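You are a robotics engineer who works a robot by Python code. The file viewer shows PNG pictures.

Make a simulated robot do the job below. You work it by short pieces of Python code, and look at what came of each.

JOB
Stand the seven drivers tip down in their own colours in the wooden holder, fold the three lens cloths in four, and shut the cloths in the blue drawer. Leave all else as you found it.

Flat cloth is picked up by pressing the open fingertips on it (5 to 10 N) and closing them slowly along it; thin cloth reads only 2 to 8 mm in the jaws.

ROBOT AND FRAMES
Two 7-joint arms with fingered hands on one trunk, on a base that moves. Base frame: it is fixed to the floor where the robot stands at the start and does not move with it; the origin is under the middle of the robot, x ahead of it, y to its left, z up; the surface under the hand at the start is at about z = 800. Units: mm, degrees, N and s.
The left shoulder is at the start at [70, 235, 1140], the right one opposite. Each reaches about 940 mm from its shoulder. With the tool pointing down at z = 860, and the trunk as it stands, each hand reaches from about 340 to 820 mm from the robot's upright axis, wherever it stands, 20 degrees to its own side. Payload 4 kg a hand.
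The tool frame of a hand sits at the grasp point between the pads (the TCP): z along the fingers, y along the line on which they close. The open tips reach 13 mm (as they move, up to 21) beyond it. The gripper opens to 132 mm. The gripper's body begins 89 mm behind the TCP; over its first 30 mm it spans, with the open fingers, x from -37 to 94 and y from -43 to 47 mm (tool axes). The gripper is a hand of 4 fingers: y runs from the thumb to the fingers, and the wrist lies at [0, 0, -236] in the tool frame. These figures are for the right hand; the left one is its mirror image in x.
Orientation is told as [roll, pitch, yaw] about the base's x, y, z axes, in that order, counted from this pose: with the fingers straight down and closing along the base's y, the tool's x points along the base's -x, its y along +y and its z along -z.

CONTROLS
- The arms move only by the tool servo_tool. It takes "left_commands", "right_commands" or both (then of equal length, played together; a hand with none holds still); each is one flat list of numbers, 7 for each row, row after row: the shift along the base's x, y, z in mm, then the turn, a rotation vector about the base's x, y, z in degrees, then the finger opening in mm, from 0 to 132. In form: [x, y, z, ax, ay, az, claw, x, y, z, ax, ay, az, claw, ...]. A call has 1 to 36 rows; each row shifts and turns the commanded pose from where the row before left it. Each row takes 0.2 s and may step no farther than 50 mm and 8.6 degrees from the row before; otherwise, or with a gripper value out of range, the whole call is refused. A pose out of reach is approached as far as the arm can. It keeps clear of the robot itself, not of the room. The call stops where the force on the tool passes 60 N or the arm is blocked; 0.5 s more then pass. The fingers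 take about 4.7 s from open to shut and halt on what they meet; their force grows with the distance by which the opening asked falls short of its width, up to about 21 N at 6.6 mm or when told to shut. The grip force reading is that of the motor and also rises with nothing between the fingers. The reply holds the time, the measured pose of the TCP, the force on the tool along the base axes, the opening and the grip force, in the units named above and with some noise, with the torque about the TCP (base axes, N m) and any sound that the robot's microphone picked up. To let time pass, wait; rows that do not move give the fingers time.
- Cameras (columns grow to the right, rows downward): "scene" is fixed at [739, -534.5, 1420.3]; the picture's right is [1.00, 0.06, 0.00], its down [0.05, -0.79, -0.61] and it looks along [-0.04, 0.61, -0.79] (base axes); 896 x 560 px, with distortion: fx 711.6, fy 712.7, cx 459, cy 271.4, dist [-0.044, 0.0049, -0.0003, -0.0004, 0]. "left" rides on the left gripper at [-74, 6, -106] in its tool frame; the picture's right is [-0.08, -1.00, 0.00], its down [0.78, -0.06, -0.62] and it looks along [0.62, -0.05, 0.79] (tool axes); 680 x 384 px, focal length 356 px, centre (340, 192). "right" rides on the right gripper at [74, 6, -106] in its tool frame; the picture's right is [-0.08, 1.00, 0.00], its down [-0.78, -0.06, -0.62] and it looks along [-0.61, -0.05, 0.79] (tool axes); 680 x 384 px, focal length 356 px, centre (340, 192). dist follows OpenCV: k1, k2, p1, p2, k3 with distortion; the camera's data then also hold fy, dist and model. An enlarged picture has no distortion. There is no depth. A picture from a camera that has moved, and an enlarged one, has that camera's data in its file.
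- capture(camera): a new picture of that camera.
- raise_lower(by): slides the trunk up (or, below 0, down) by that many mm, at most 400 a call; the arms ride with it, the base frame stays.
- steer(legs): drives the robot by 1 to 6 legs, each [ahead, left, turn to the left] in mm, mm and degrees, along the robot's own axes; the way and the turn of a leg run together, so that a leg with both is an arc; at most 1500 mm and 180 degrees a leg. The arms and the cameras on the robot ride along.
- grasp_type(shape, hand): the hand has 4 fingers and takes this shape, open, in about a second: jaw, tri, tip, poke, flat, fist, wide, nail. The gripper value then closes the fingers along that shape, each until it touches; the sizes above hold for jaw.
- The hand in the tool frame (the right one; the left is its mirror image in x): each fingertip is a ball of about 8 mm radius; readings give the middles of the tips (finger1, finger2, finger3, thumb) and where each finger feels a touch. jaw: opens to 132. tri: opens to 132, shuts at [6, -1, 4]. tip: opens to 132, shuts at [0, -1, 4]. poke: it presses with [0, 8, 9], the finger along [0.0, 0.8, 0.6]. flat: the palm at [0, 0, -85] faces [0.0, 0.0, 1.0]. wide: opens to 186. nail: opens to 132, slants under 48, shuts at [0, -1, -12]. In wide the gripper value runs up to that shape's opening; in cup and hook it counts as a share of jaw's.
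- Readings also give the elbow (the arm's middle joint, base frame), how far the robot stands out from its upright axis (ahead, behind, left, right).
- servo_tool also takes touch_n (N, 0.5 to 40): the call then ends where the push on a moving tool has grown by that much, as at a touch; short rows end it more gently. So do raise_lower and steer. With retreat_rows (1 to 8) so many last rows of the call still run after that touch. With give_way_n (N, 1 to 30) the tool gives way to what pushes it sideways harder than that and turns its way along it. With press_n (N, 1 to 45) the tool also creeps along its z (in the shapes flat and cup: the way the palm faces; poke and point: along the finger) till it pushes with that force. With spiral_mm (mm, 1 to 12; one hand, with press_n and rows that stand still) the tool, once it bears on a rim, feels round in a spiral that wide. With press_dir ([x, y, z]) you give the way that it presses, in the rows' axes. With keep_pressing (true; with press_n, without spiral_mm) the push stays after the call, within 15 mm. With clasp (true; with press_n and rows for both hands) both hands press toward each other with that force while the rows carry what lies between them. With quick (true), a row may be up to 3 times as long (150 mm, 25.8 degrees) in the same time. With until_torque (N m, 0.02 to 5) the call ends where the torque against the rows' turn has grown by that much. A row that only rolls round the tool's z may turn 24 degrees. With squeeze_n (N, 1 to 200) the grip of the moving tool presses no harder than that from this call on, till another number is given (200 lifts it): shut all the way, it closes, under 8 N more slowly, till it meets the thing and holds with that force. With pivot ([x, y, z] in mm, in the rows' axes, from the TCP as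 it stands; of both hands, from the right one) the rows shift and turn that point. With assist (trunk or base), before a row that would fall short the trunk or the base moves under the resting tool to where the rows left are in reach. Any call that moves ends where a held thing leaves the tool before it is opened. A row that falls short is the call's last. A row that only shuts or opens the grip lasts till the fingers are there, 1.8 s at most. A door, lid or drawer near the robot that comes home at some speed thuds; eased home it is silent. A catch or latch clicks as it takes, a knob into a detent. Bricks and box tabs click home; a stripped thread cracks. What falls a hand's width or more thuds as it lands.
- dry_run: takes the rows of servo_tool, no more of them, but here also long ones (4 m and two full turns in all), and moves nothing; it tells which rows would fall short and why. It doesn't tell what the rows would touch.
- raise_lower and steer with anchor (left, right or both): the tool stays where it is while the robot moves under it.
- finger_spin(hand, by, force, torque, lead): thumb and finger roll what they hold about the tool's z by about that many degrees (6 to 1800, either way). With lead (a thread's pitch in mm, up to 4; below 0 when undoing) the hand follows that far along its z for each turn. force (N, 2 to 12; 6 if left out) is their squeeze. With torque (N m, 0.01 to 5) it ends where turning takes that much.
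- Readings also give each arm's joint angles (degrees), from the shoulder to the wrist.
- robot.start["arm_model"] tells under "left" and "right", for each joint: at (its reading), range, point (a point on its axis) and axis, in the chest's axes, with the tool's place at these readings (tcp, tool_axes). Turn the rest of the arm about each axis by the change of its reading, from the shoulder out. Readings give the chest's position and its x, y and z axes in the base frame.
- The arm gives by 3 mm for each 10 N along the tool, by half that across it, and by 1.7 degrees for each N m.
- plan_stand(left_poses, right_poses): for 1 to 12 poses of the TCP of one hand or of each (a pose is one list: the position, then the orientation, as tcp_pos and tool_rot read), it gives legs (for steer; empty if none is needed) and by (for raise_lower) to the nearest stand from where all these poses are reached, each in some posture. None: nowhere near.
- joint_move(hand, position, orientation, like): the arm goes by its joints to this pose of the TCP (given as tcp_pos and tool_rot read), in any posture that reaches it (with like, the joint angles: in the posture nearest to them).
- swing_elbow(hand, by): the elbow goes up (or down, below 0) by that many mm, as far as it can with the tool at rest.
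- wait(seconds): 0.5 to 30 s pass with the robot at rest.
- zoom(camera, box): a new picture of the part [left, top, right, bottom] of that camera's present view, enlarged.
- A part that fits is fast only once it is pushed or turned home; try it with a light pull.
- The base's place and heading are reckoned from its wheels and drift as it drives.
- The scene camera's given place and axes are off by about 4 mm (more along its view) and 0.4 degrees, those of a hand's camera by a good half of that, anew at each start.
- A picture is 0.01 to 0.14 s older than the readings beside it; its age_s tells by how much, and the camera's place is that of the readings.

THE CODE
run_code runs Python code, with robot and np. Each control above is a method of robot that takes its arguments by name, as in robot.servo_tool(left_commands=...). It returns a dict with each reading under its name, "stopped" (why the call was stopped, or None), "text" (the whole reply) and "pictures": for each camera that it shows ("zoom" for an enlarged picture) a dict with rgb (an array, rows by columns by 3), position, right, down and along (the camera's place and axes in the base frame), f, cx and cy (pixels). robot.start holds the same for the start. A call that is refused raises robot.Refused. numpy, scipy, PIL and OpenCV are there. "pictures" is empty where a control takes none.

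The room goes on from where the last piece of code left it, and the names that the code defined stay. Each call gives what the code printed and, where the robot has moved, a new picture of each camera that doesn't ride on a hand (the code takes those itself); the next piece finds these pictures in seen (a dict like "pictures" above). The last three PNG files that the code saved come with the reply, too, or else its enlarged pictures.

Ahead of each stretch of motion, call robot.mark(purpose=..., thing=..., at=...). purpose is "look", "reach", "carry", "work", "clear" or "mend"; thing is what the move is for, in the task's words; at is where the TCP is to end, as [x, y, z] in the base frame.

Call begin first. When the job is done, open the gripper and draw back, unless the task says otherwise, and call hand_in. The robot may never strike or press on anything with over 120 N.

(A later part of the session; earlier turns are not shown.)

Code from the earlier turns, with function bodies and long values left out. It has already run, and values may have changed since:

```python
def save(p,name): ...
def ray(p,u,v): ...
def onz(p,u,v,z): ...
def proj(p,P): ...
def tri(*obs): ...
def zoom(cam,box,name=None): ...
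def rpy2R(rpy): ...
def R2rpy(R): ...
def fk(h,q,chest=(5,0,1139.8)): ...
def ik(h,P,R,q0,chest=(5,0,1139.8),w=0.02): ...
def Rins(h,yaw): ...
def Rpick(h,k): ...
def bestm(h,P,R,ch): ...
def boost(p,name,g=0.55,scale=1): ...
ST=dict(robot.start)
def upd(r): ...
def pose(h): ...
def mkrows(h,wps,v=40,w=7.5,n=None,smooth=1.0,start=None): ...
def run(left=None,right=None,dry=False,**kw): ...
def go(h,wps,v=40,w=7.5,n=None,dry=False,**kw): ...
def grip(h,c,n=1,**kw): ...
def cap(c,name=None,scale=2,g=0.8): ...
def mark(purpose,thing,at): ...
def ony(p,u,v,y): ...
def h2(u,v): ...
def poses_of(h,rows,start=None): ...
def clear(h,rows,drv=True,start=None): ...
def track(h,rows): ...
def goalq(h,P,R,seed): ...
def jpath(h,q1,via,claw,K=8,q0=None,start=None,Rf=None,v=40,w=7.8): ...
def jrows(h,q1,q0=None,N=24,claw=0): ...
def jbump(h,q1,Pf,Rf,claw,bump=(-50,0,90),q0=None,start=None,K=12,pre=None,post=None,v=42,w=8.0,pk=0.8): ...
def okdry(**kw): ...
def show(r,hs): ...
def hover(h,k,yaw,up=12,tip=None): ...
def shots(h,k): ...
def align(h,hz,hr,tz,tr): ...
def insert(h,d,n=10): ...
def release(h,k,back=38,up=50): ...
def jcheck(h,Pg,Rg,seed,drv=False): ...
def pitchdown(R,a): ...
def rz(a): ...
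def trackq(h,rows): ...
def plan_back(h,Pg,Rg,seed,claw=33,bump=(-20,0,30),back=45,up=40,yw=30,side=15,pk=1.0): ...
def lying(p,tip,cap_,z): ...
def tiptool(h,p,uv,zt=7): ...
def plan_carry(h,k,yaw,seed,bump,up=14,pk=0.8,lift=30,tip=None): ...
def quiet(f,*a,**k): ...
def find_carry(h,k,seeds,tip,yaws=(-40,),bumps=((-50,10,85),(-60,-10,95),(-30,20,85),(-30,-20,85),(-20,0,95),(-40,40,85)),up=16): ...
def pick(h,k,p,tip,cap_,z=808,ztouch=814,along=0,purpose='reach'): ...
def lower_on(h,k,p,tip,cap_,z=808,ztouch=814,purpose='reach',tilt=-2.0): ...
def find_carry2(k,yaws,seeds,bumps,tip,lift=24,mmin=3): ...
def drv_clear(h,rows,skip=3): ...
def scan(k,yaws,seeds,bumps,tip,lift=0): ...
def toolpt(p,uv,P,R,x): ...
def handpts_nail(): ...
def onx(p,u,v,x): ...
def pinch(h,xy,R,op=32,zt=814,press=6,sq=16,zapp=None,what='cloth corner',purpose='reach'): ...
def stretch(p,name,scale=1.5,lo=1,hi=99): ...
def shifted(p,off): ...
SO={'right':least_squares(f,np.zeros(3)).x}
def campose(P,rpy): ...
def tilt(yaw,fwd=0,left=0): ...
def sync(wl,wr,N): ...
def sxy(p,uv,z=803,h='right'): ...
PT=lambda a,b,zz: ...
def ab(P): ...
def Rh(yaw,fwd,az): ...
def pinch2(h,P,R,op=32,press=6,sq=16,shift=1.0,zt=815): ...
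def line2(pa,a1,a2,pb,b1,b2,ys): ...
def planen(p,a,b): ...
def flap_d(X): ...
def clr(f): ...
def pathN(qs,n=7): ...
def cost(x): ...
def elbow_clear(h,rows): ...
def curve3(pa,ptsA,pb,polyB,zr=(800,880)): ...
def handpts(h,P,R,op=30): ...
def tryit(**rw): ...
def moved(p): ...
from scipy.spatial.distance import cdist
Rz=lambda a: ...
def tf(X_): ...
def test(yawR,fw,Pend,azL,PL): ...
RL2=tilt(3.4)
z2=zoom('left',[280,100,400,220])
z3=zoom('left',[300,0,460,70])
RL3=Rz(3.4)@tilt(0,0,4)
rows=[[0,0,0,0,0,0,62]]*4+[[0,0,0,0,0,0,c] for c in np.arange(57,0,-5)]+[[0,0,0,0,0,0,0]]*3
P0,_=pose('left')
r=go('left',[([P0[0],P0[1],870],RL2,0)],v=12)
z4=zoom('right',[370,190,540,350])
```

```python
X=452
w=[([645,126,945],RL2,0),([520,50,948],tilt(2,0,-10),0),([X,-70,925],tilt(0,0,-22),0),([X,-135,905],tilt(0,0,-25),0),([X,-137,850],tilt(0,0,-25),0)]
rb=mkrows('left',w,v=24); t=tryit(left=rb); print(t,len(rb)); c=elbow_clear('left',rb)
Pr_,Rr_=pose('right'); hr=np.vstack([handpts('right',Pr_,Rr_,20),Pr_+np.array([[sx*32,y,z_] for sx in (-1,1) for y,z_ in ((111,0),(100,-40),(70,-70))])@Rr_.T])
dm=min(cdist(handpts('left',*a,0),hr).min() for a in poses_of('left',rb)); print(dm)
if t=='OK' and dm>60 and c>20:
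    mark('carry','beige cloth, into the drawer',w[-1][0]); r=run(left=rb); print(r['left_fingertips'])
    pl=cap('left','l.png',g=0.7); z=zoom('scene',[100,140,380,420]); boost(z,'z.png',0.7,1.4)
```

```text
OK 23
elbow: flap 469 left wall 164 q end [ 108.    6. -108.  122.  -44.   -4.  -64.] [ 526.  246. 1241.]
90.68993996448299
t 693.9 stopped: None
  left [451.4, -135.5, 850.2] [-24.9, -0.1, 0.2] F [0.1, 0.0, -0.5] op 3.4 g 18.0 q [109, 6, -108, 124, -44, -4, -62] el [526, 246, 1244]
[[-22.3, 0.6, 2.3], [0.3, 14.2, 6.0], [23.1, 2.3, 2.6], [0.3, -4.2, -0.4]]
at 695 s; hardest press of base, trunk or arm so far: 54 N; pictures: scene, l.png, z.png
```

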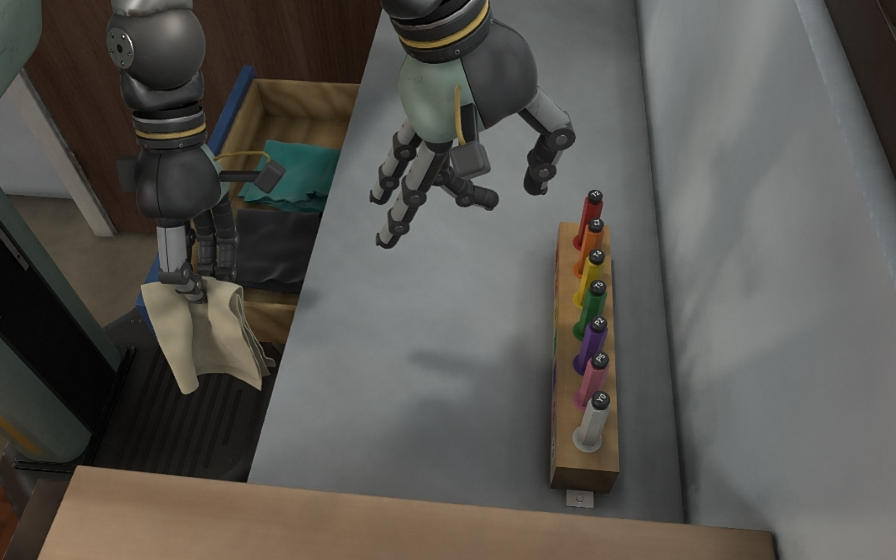

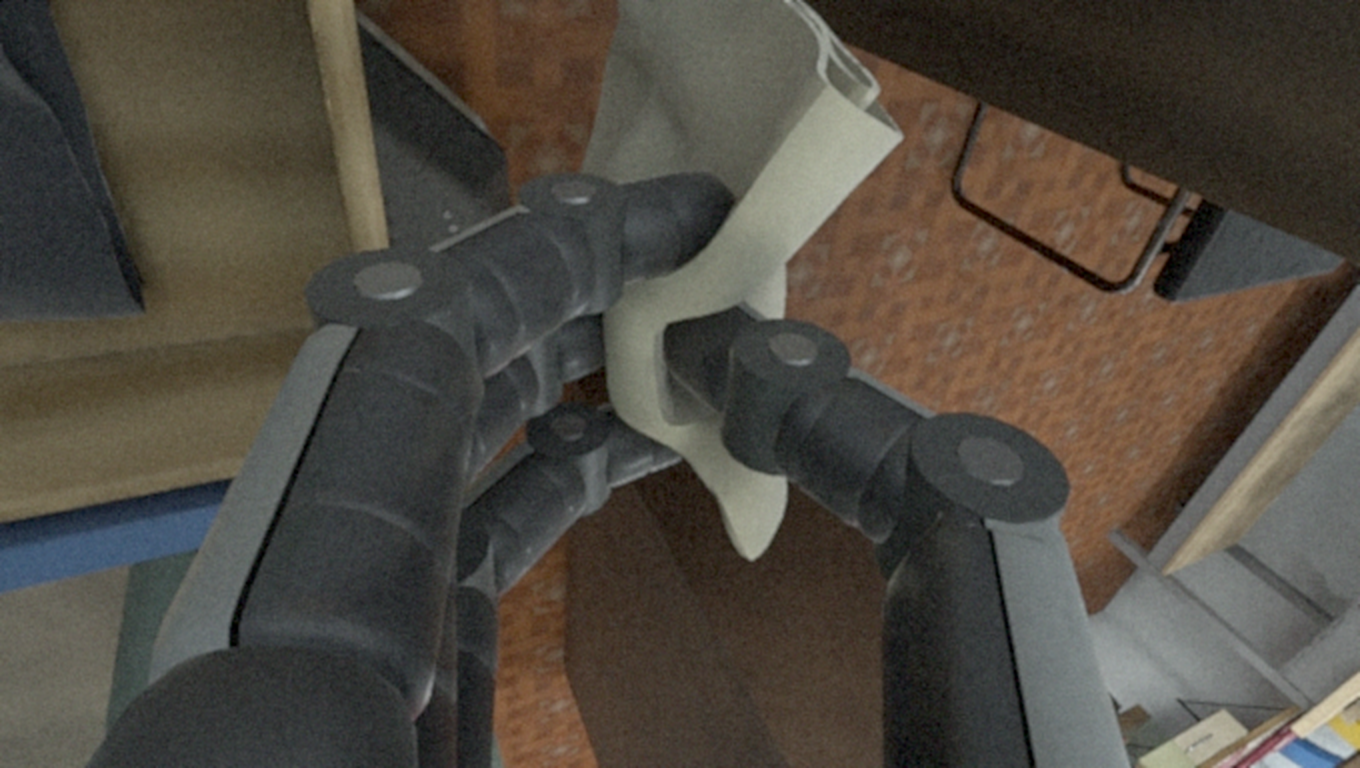

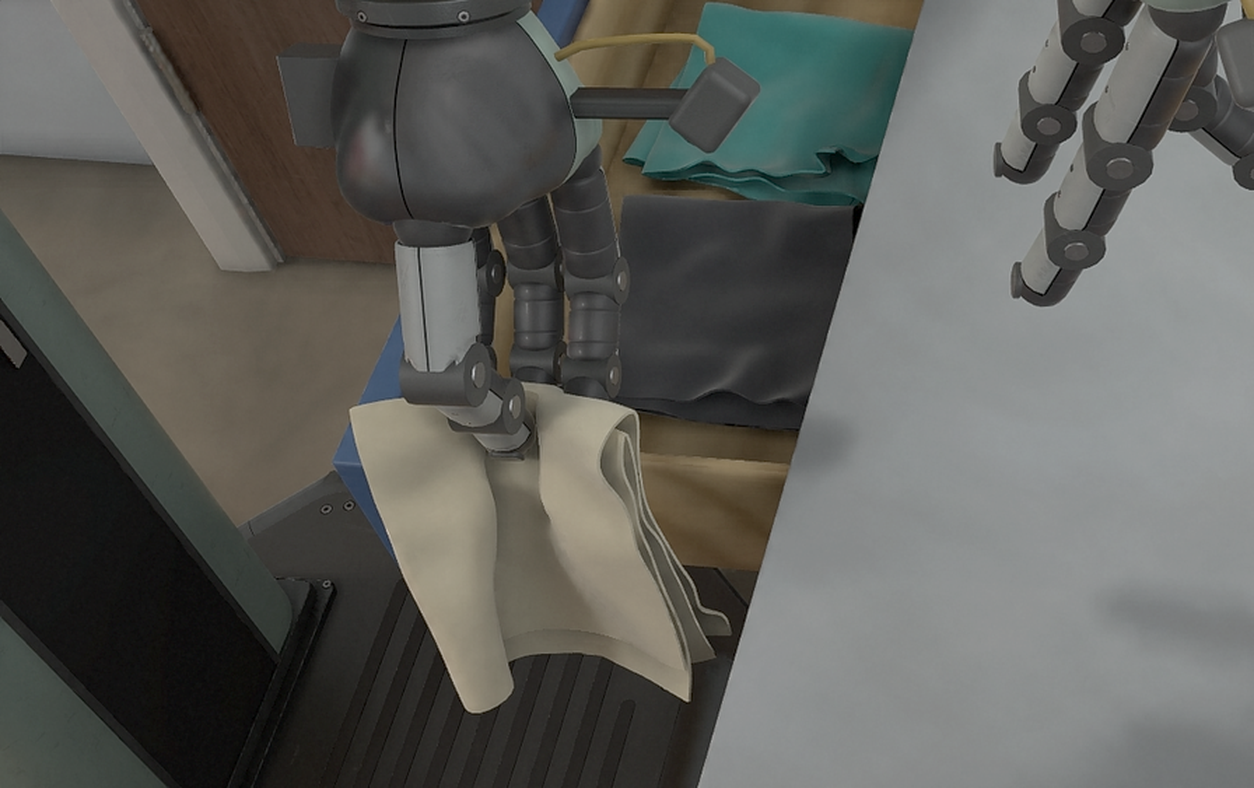

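```python
T=lambda a: tilt(0,0,a)
dr=[([X,-105,832],T(-25),0),([X,-62,812],T(-25),0),([X,-22,792],T(-25),0),([X,0,772],T(-25),0),([X,24,760],T(-24),0),([X,42,745],T(-20),0),([X,52,734],T(-12),0)]
rc=mkrows('left',dr,v=13); t=tryit(left=rc); print(t)
if t=='OK':
    mark('carry','beige cloth, into the drawer',dr[-1][0]); r=run(left=rc); print(r['left_fingertips'])
    pl=cap('left','l.png',g=0.7); z=zoom('scene',[140,120,380,360]); boost(z,'z.png',0.7,1.4)
```

```text
OK
t 699.7 stopped: None
  left [452.3, 51.6, 733.0] [-12.2, -0.1, 0.1] F [-0.4, -0.5, 0.0] op 1.8 g 17.7 q [102, 22, -126, 132, -46, -15, -79] el [523, 346, 1191]
[[-23.2, -0.2, 1.1], [0.3, 14.2, 6.0], [23.3, 0.6, 1.5], [0.1, -2.7, 0.0]]
at 700 s; hardest press of base, trunk or arm so far: 54 N; pictures: scene, l.png, z.png
```

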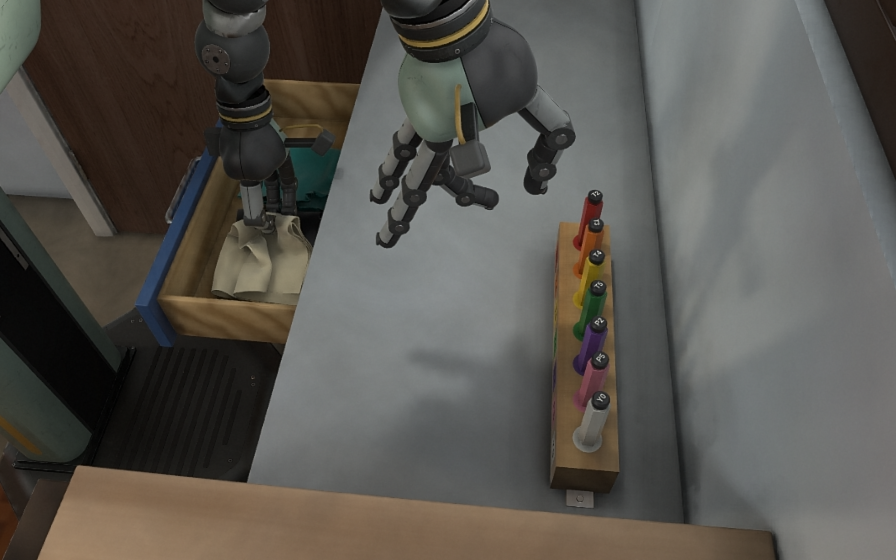

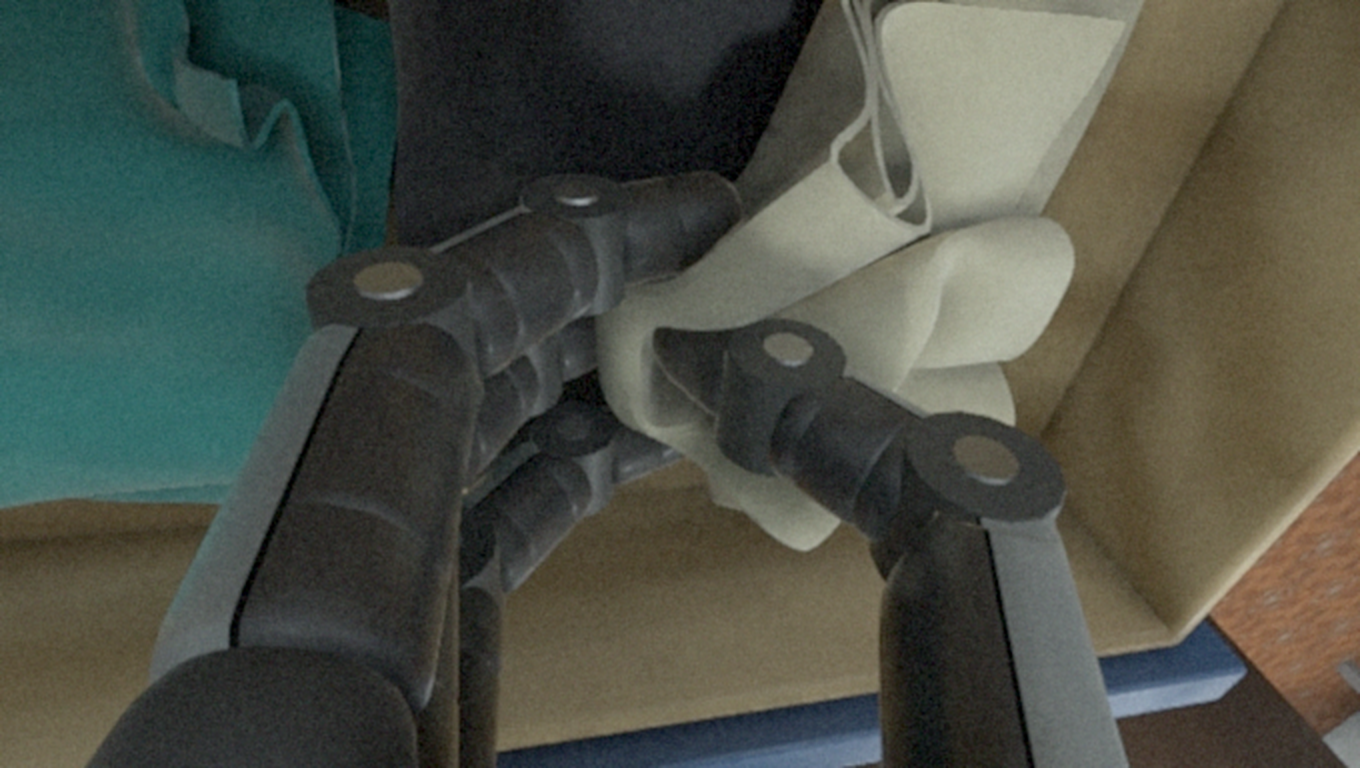

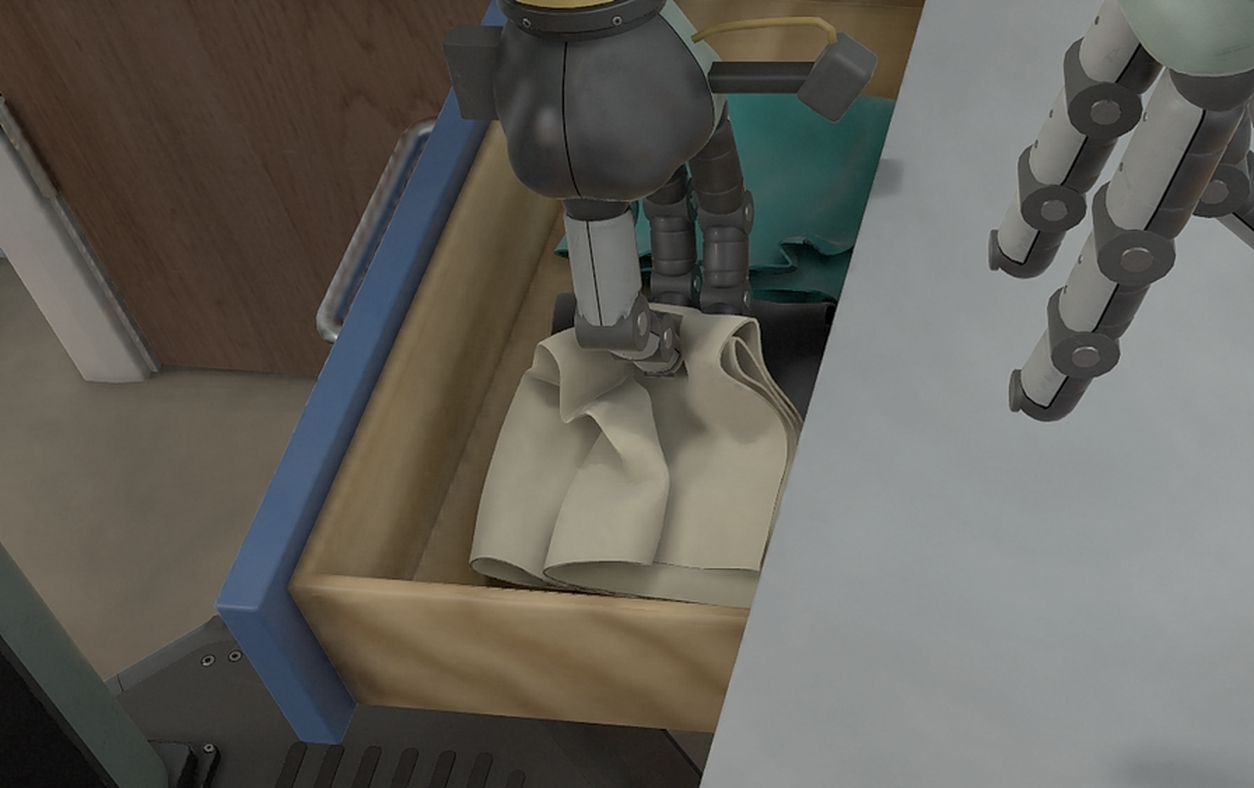

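```python
mark('carry','beige cloth, into the drawer',[X,60,726])
r=go('left',[([X,60,726],T(0),0)],v=8,w=4)
mark('clear','beige cloth, let go',[X,78,727])
r=run(left=[[0,2.6,0.2,0,0,0,c] for c in (6,12,18,24,30,36,38)]+[[0,0,0,0,0,0,38]])
pl=cap('left','l.png',g=0.7); z=zoom('scene',[140,120,380,360]); boost(z,'z.png',0.7,1.4)
```

```text
t 701.3 stopped: None
  left [450.8, 59.7, 726.2] [0.1, 0.3, 0.1] F [0.2, 0.1, 0.3] op 1.8 g 17.2 q [104, 10, -125, 128, -55, -8, -68] el [535, 273, 1204]
t 703.5 stopped: None
  left [451.2, 77.8, 726.9] [0.1, 0.3, 0.0] F [0.0, -0.2, 0.1] op 38.0 g 0.0 q [104, 13, -127, 130, -55, -9, -70] el [533, 291, 1206]
at 704 s; hardest press of base, trunk or arm so far: 54 N; pictures: scene, l.png, z.png
```

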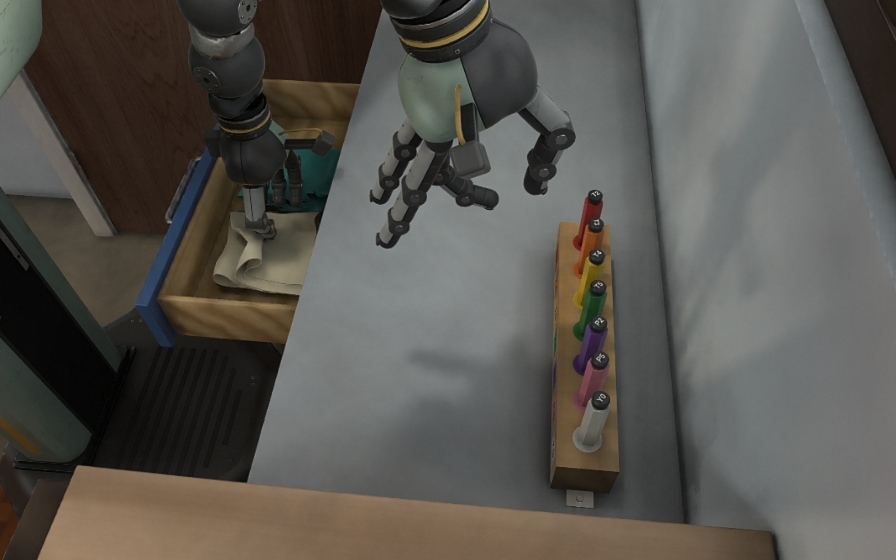

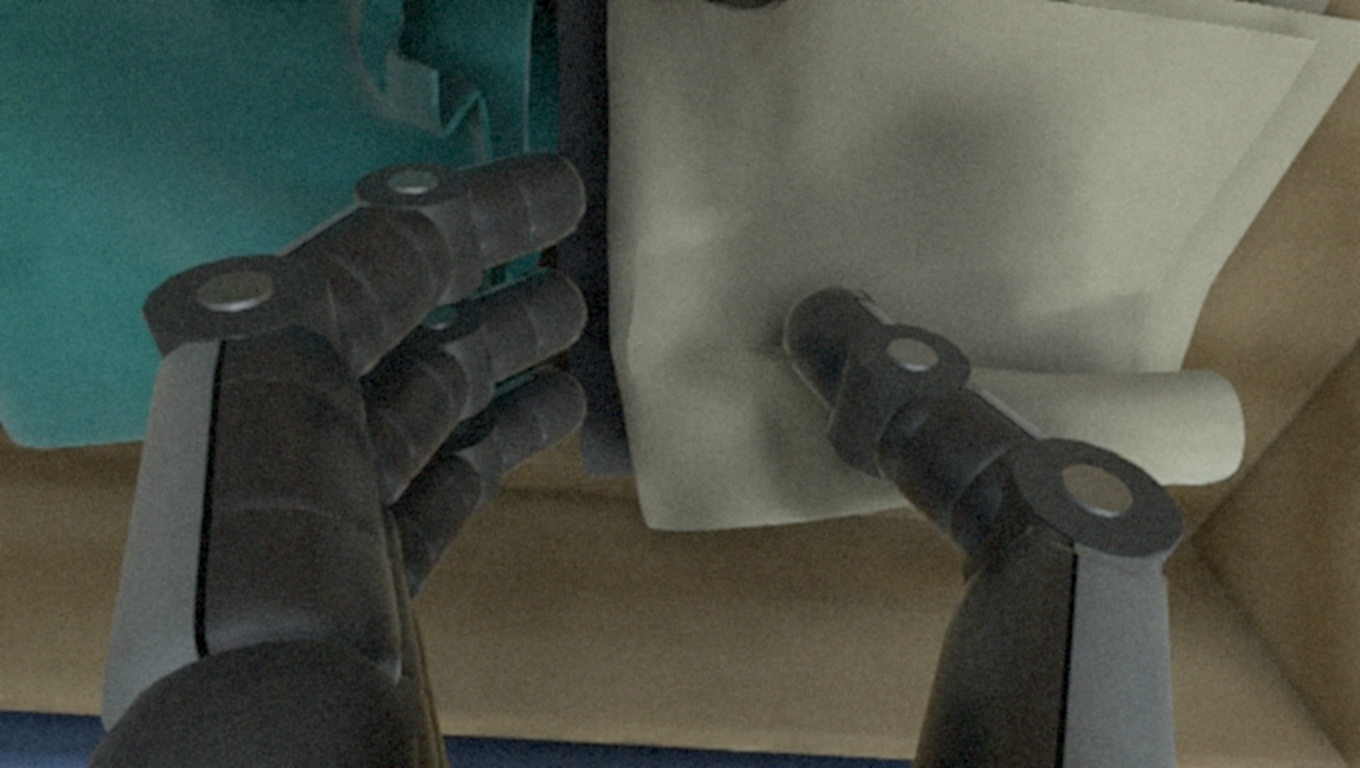

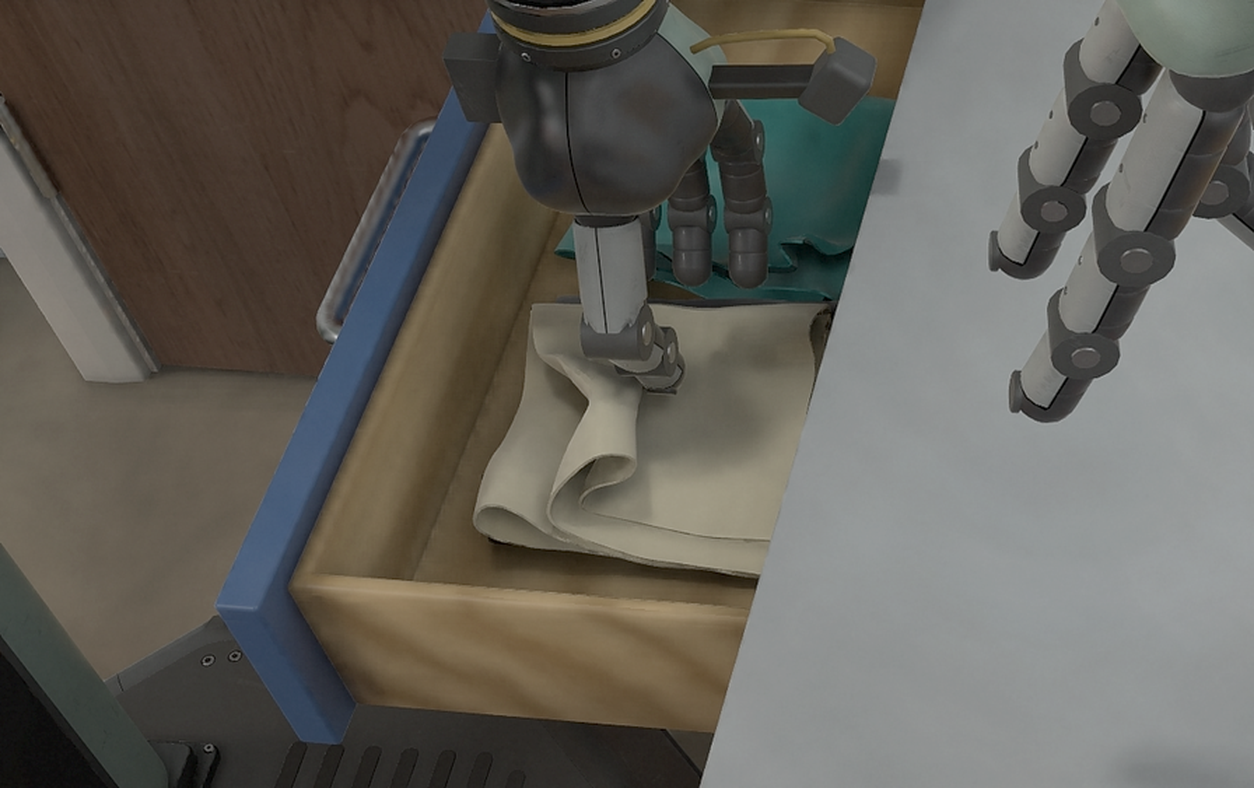

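```python
zs=shifted(z,SO['left'])
print(tri((pl,*h2(1205,371)),(zs,634/1.4,462/1.4)), tri((pl,*h2(1243,430)),(zs,605/1.4,454/1.4)), tri((pl,*h2(1228,482)),(zs,575/1.4,465/1.4)))
for nm,uv,zz in (('inner bend',(550,510),712),('lower tube',(473,515),706),('L4 edge',(640,522),708),('L3 edge',(680,565),702),('spine near',(532,305),715),('kink',(588,400),725),('blue front inner',(292,585),763)): print(nm,onz(zs,uv[0]/1.4,uv[1]/1.4,zz).round(0))
print([onz(pl,*h2(*uv),zz).round(0) for uv,zz in (((1315,42),708),((1355,20),704),((648,527),715),((610,100),718))])
```

```text
(array([454.94, -12.22, 734.84]), [3.14, 3.14]) (array([448.11, -16.94, 743.85]), [4.3, 4.3]) (array([436.59, -21.78, 743.1 ]), [3.11, 3.11])
inner bend [416. -18. 712.]
lower tube [384. -18. 706.]
L4 edge [450. -19. 708.]
L3 edge [468. -34. 702.]
spine near [383.  83. 715.]
kink [422.  26. 725.]
blue front inner [357. -94. 763.]
[array([506., -20., 708.]), array([509., -27., 704.]), array([387.,  82., 715.]), array([491.,  93., 718.])]
at 704 s; hardest press of base, trunk or arm so far: 54 N; pictures: none, as the robot has not moved
```

```python
print(pose('left')); print(pose('right'))
pl=cap('left','l.png')
pz=zoom('scene',[140,120,380,360])
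ps=robot.capture(camera='scene')['pictures']['scene']
from PIL import Image
Image.fromarray(ps['rgb']).save('s.png')
Image.fromarray(pz['rgb']).save('z.png')
```

```text
(array([451.2,  77.8, 726.9]), array([[-1.  ,  0.  , -0.01],
       [-0.  ,  1.  ,  0.  ],
       [ 0.01,  0.  , -1.  ]]))
(array([ 748.7, -134.7, 1010.2]), array([[ 0.18, -0.94,  0.3 ],
       [-0.98, -0.17,  0.05],
       [ 0.01, -0.31, -0.95]]))
at 704 s; hardest press of base, trunk or arm so far: 54 N; pictures: l.png, s.png, z.png
```

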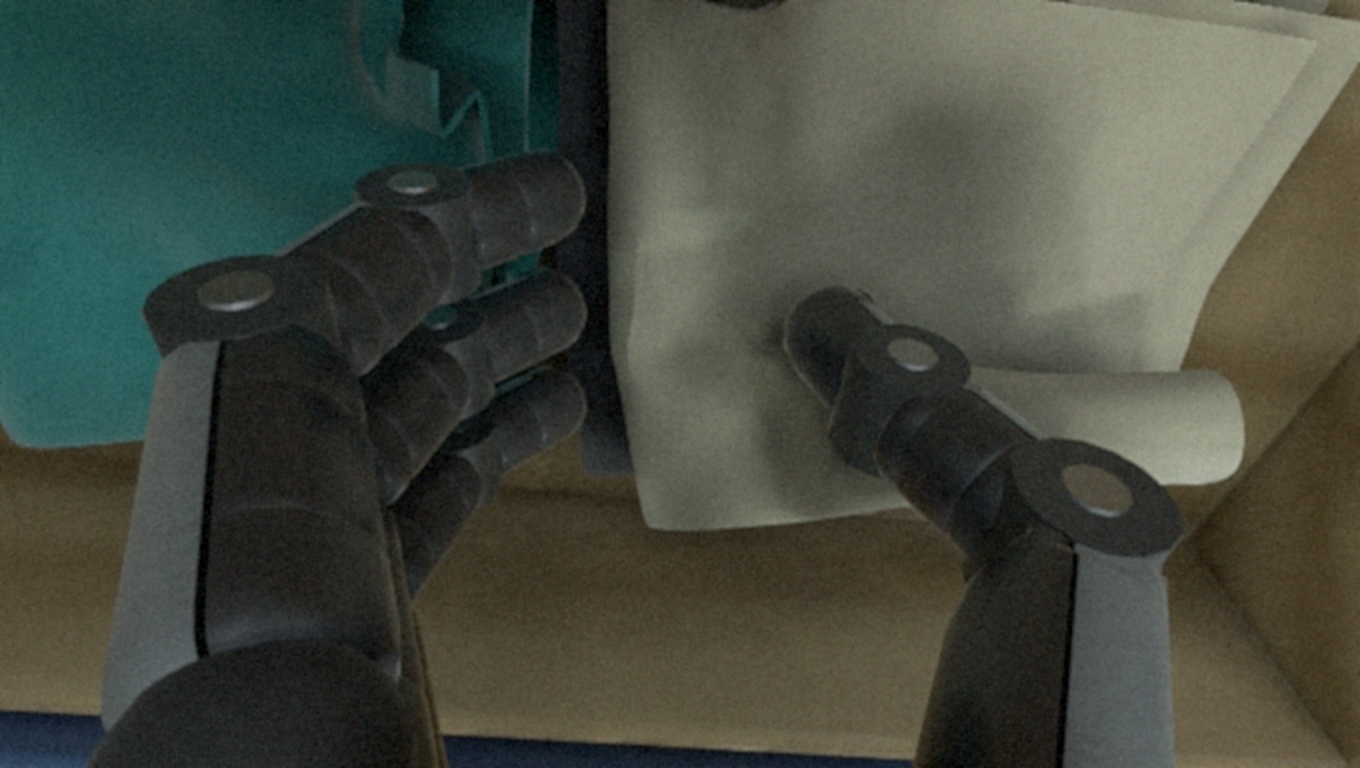

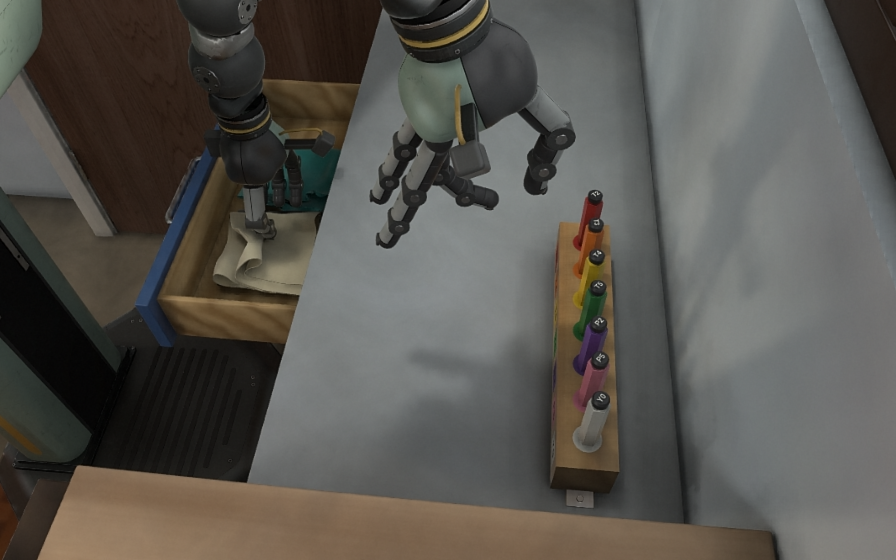

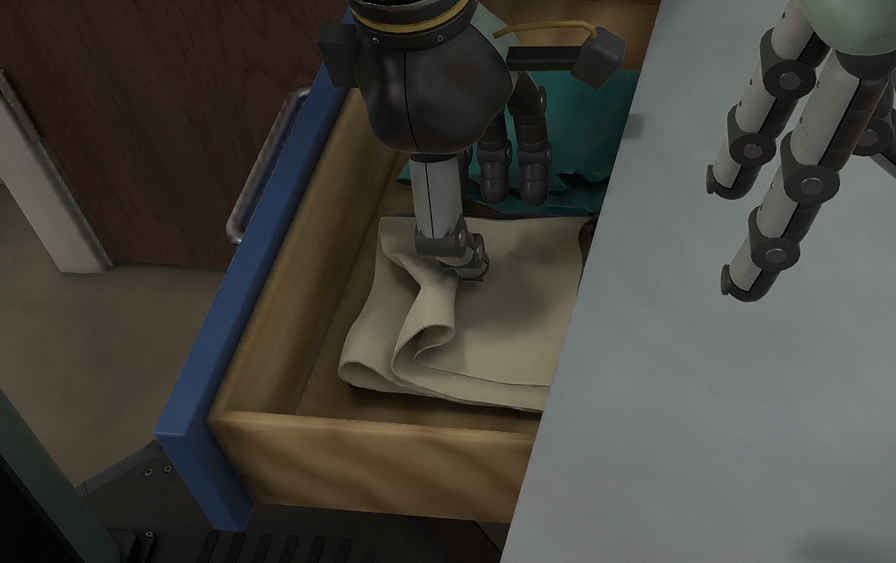

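```python
pz=zoom('scene',[195,190,335,310]); boost(pz,'z.png',0.8,1)
for k in ST:
    if k.startswith('left'): print(k,ST[k])
print(SO)
```

```text
left_tcp_pos [451.2, 77.8, 726.9]
left_tool_rot [0.1, 0.3, 0.0]
left_wrist_force [0.0, -0.2, 0.1]
left_moment [0.02, 0.01, 0.01]
left_opening 38.0
left_gripper_force 0.0
left_shape jaw
left_fingertips [[-22.7, 27.3, 4.4], [-0.4, 27.5, 5.2], [23.2, 26.3, 5.2], [-0.2, -29.0, 3.9]]
left_joint angles [104.4, 12.6, -126.7, 129.7, -55.0, -8.8, -70.1]
left_elbow [532.8, 291.1, 1205.9]
left joints allow a turn about the tool's z of [100.0, -240.0]
left_mean force [-0.17, 0.2, 6.72]
left_touch [None, None, [29.9, 55.8, -43.4], None]
{'right': array([8.93, 3.02, 2.08]), 'left': array([9., 6., 0.])}
at 704 s; hardest press of base, trunk or arm so far: 54 N; pictures: z.png
```

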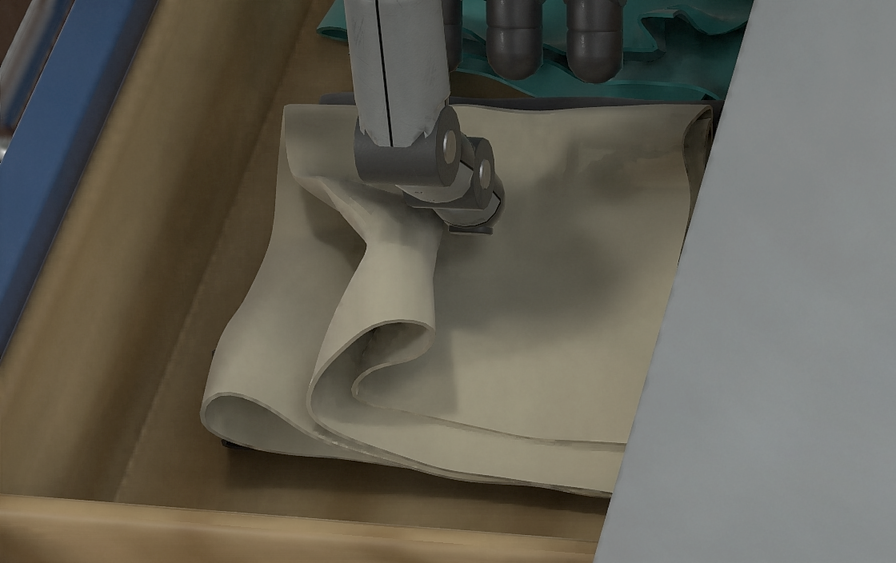

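```python
Rs=tilt(0,0,18)
th=np.array([0,-29,4.])
def tcp_for(thumb,R): return np.array(thumb,float)-R@th
P1=tcp_for([470,35,733],tilt(0,0,9)); P2=tcp_for([471,4,727],Rs)
rows=mkrows('left',[(P1,tilt(0,0,9),38),(P2,Rs,38)],v=14,w=4)
print(P1,P2,len(rows),tryit(left=rows)); elbow_clear('left',rows)
hp=handpts('left',P2,Rs,38); print(hp.round(0)[:28])
P3=tcp_for([416,4,727],Rs)
print(tryit(left=np.vstack([rows,mkrows('left',[(P3,Rs,38)],v=10,start=(P2,Rs))])))
```

```text
[470.    63.02 741.49] [471.    30.34 739.77] 7 OK
elbow: flap 404 left wall 259 q end [ 105.  -10. -123.  110.  -68.   11.  -65.] [ 522.  154. 1211.]
[[503.  67. 743.]
 [503.  75. 770.]
 [503.  76. 805.]
 [503.  44. 849.]
 [439.  67. 743.]
 [439.  75. 770.]
 [439.  76. 805.]
 [439.  44. 849.]
 [483.  -3. 720.]
 [483. -27. 737.]
 [483. -52. 763.]
 [483. -45. 820.]
 [459.  -3. 720.]
 [459. -27. 737.]
 [459. -52. 763.]
 [459. -45. 820.]
 [405. -31. 844.]
 [405. -43. 881.]
 [405.  19. 860.]
 [405.   7. 897.]
 [569. -11. 827.]
 [569. -21. 858.]
 [569.  24. 838.]
 [569.  14. 869.]
 [409. -43. 964.]
 [417. -14. 973.]
 [438.   7. 980.]
 [467.  16. 983.]]
OK
at 704 s; hardest press of base, trunk or arm so far: 54 N; pictures: scene
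```

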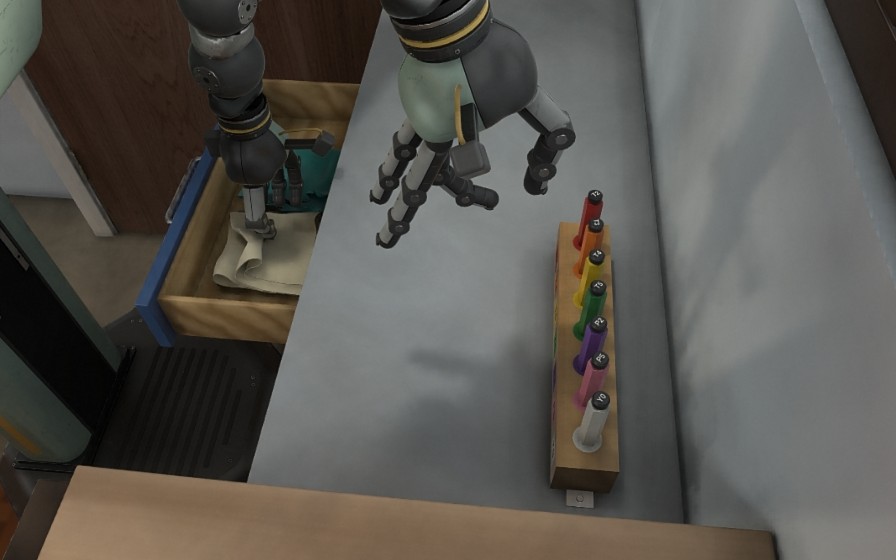

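```python
mark('mend','beige lens cloth',P2)
r=run(left=rows,touch_n=6)
pl=cap('left','l.png')
pz=zoom('scene',[195,190,335,310]); boost(pz,'z.png',0.8,1)
```

```text
t 706.9 stopped: None
  left [471.2, 29.8, 740.2] [17.7, 0.0, 0.0] F [-0.1, 0.0, -0.2] op 38.0 g 0.1 q [105, -10, -122, 111, -69, 10, -64] el [524, 157, 1211]
at 707 s; hardest press of base, trunk or arm so far: 54 N; pictures: scene, l.png, z.png
```

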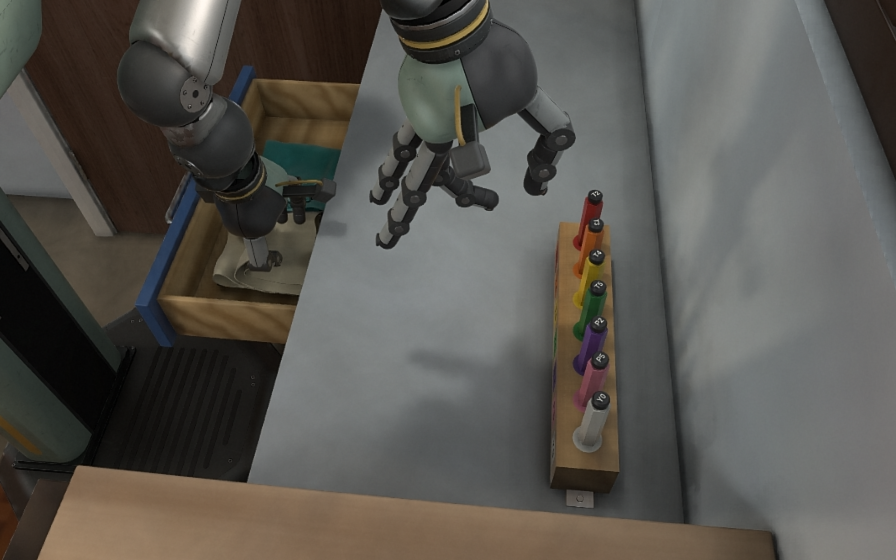

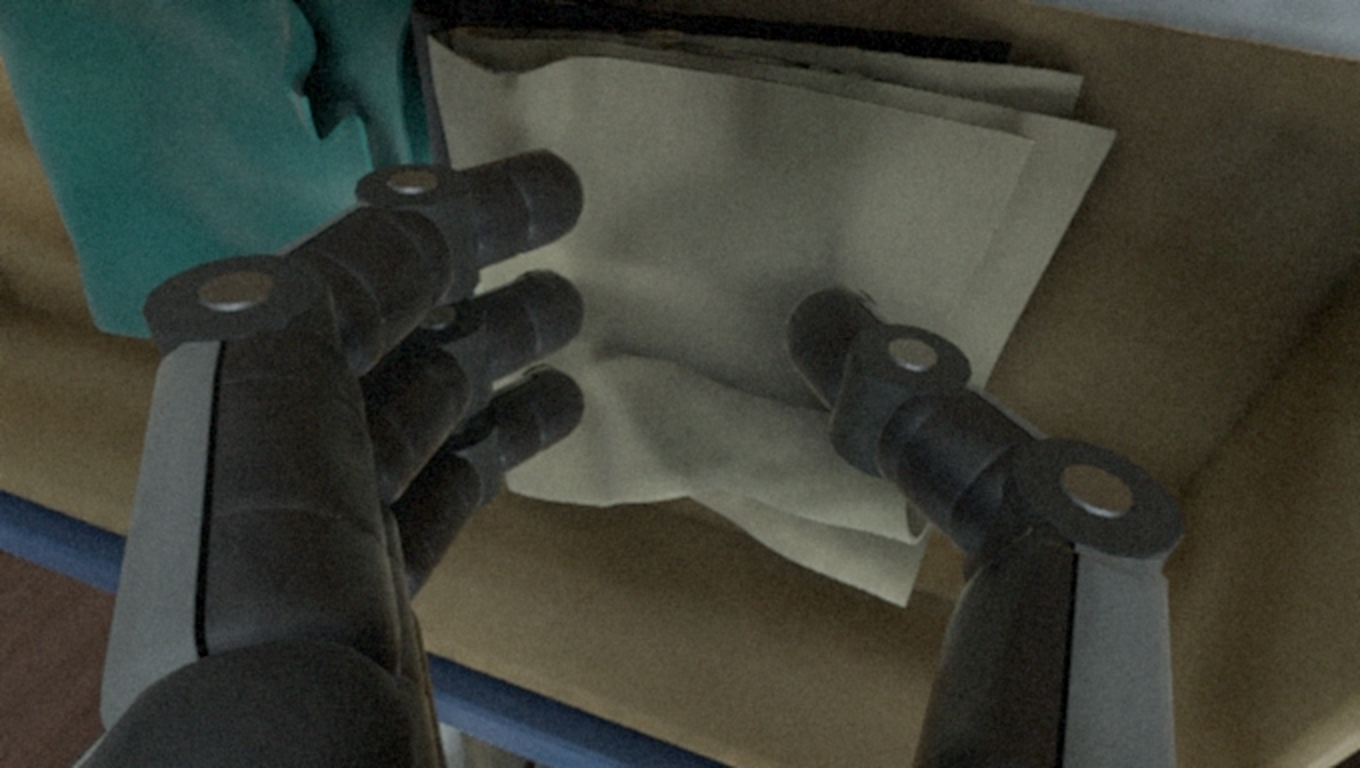

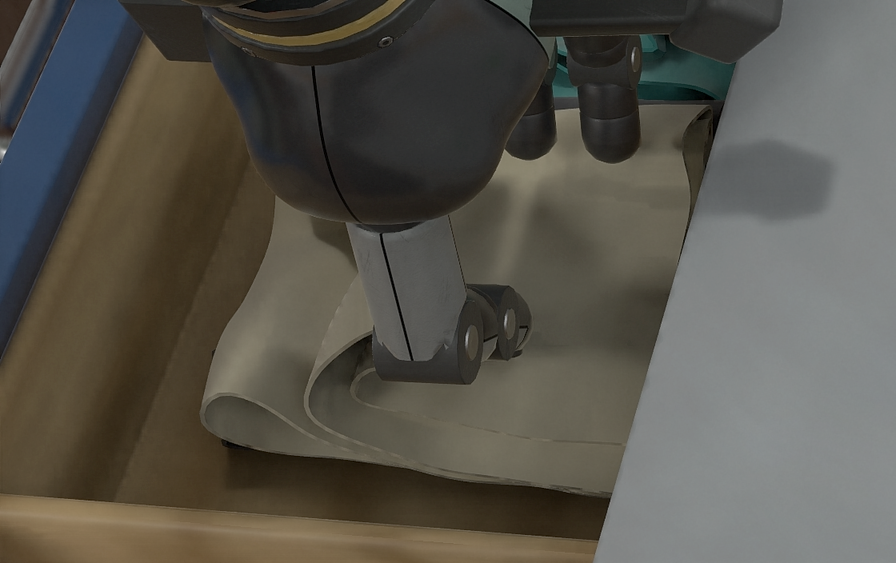

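```python
Pa=tcp_for([456,4,724],Rs); Pb=tcp_for([436,4,726],Rs); P3=tcp_for([416,4,729],Rs)
mark('mend','beige lens cloth',P3)
r=go('left',[(Pa,Rs,38),(Pb,Rs,38),(P3,Rs,38)],v=6,w=4,touch_n=5)
pl=cap('left','l.png')
pz=zoom('scene',[195,190,335,310]); boost(pz,'z.png',0.8,1)
```

```text
t 709.9 stopped: None
  left [416.3, 31.1, 741.9] [18.1, -0.3, 0.0] F [-0.1, -0.2, 0.0] op 38.0 g 0.1 q [105, -12, -120, 119, -69, 8, -54] el [520, 138, 1208]
at 710 s; hardest press of base, trunk or arm so far: 54 N; pictures: scene, l.png, z.png
```

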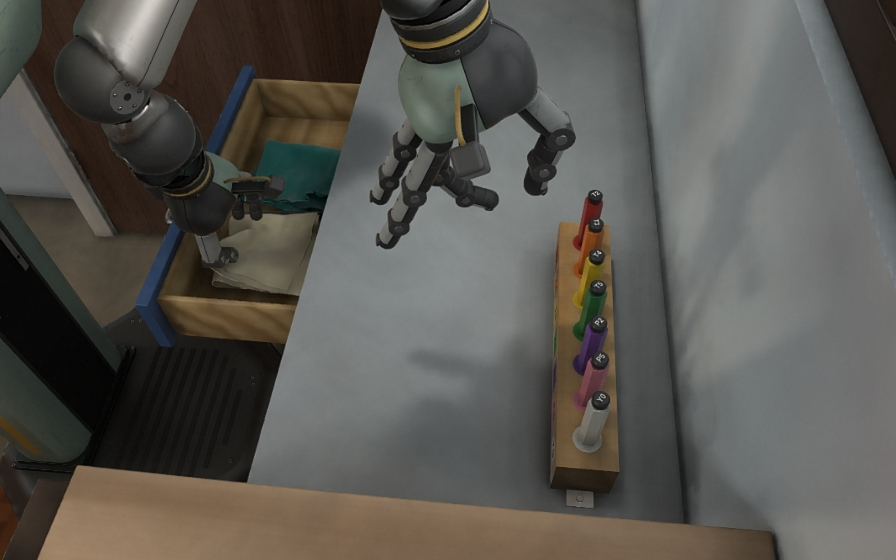

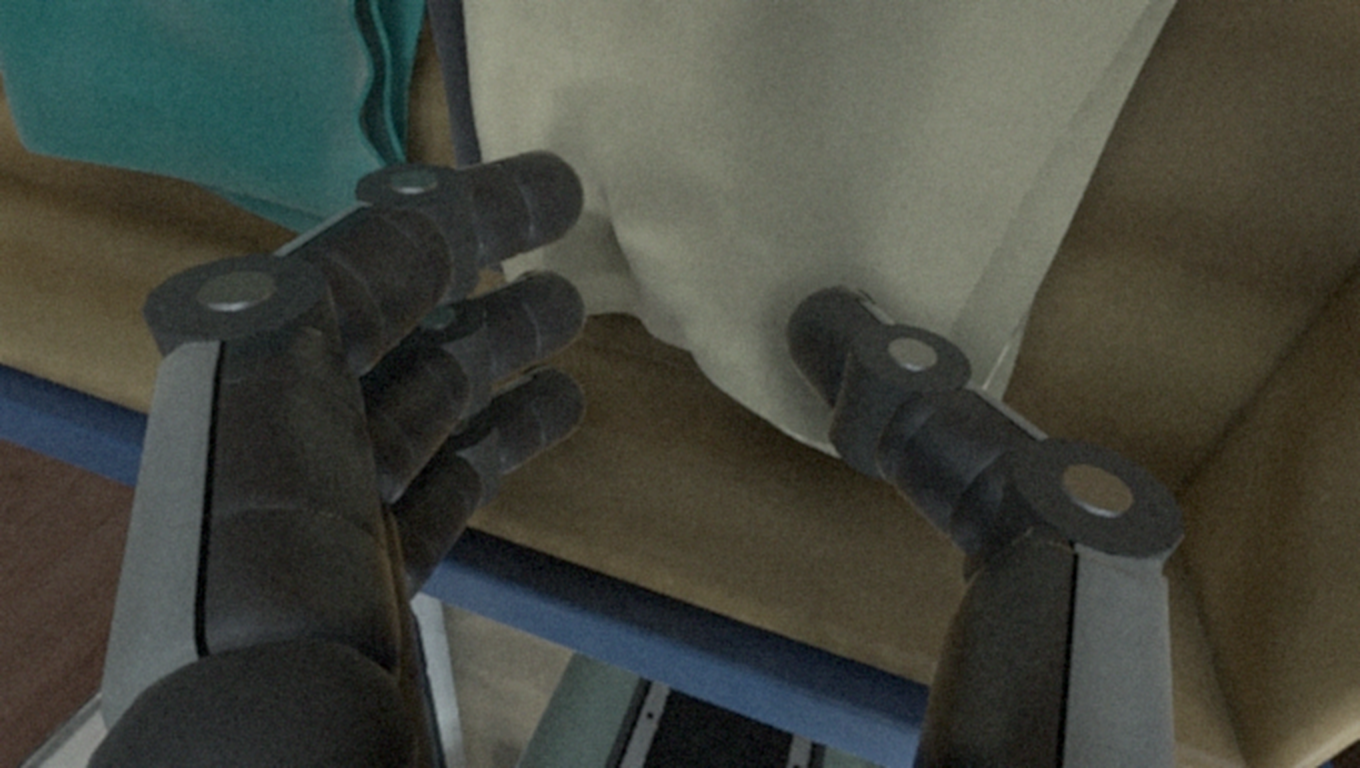

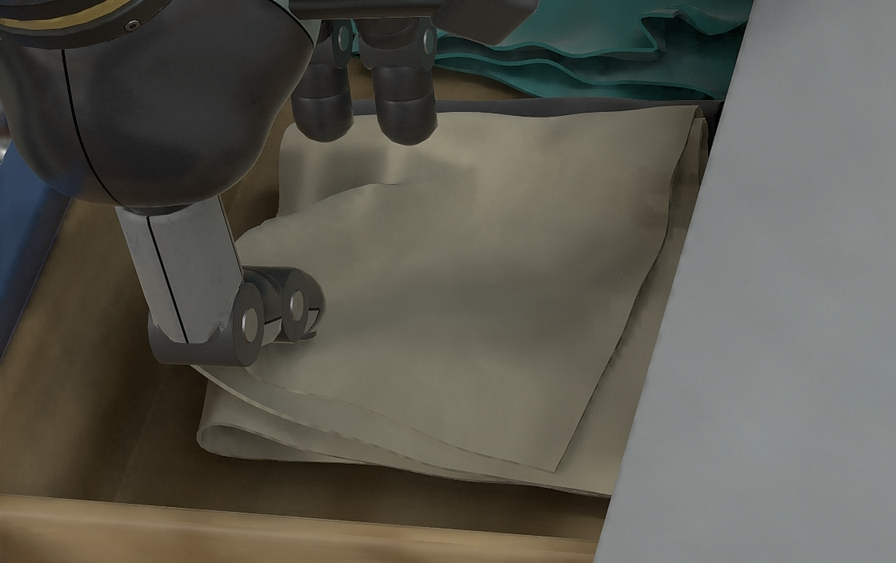

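```python
for uv,z in (((555,472),713),((520,478),711),((697,108),716),((200,440),705),((190,365),722),((285,125),712),((610,495),703)):
    print(uv, sxy(pz,uv,z,'left').round(0))
pz2=zoom('scene',[200,235,320,305]); boost(pz2,'z.png',0.7,1)
```

```text
(555, 472) [486. -39. 713.]
(520, 478) [477. -40. 711.]
(697, 108) [501.  89. 716.]
(200, 440) [386. -28. 705.]
(190, 365) [385. -16. 722.]
(285, 125) [383.  79. 712.]
(610, 495) [499. -38. 703.]
at 710 s; hardest press of base, trunk or arm so far: 54 N; pictures: z.png
```

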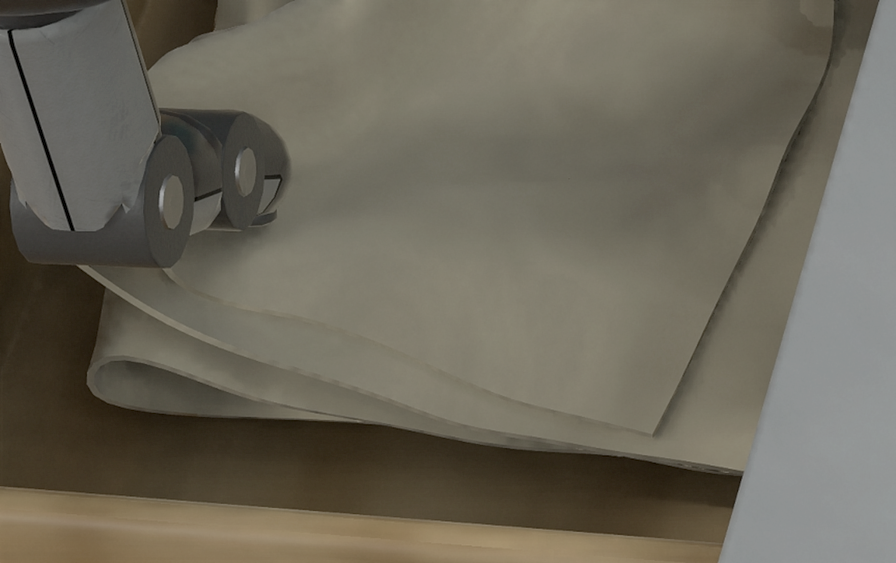

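```python
mark('clear','beige lens cloth',[455,35,785])
r=go('left',[([421,32,760],Rs,38),([455,35,785],tilt(0,0,14),38)],v=16,w=4,touch_n=6)
pl=cap('left','l.png')
pz=zoom('scene',[195,190,335,310]); boost(pz,'z.png',0.8,1)
```

```text
t 712.9 stopped: None
  left [455.4, 35.3, 785.2] [14.1, 0.2, 0.0] F [0.2, 0.1, -0.3] op 38.0 g 0.2 q [110, -4, -116, 120, -69, 11, -61] el [522, 189, 1245]
at 713 s; hardest press of base, trunk or arm so far: 54 N; pictures: scene, l.png, z.png
```

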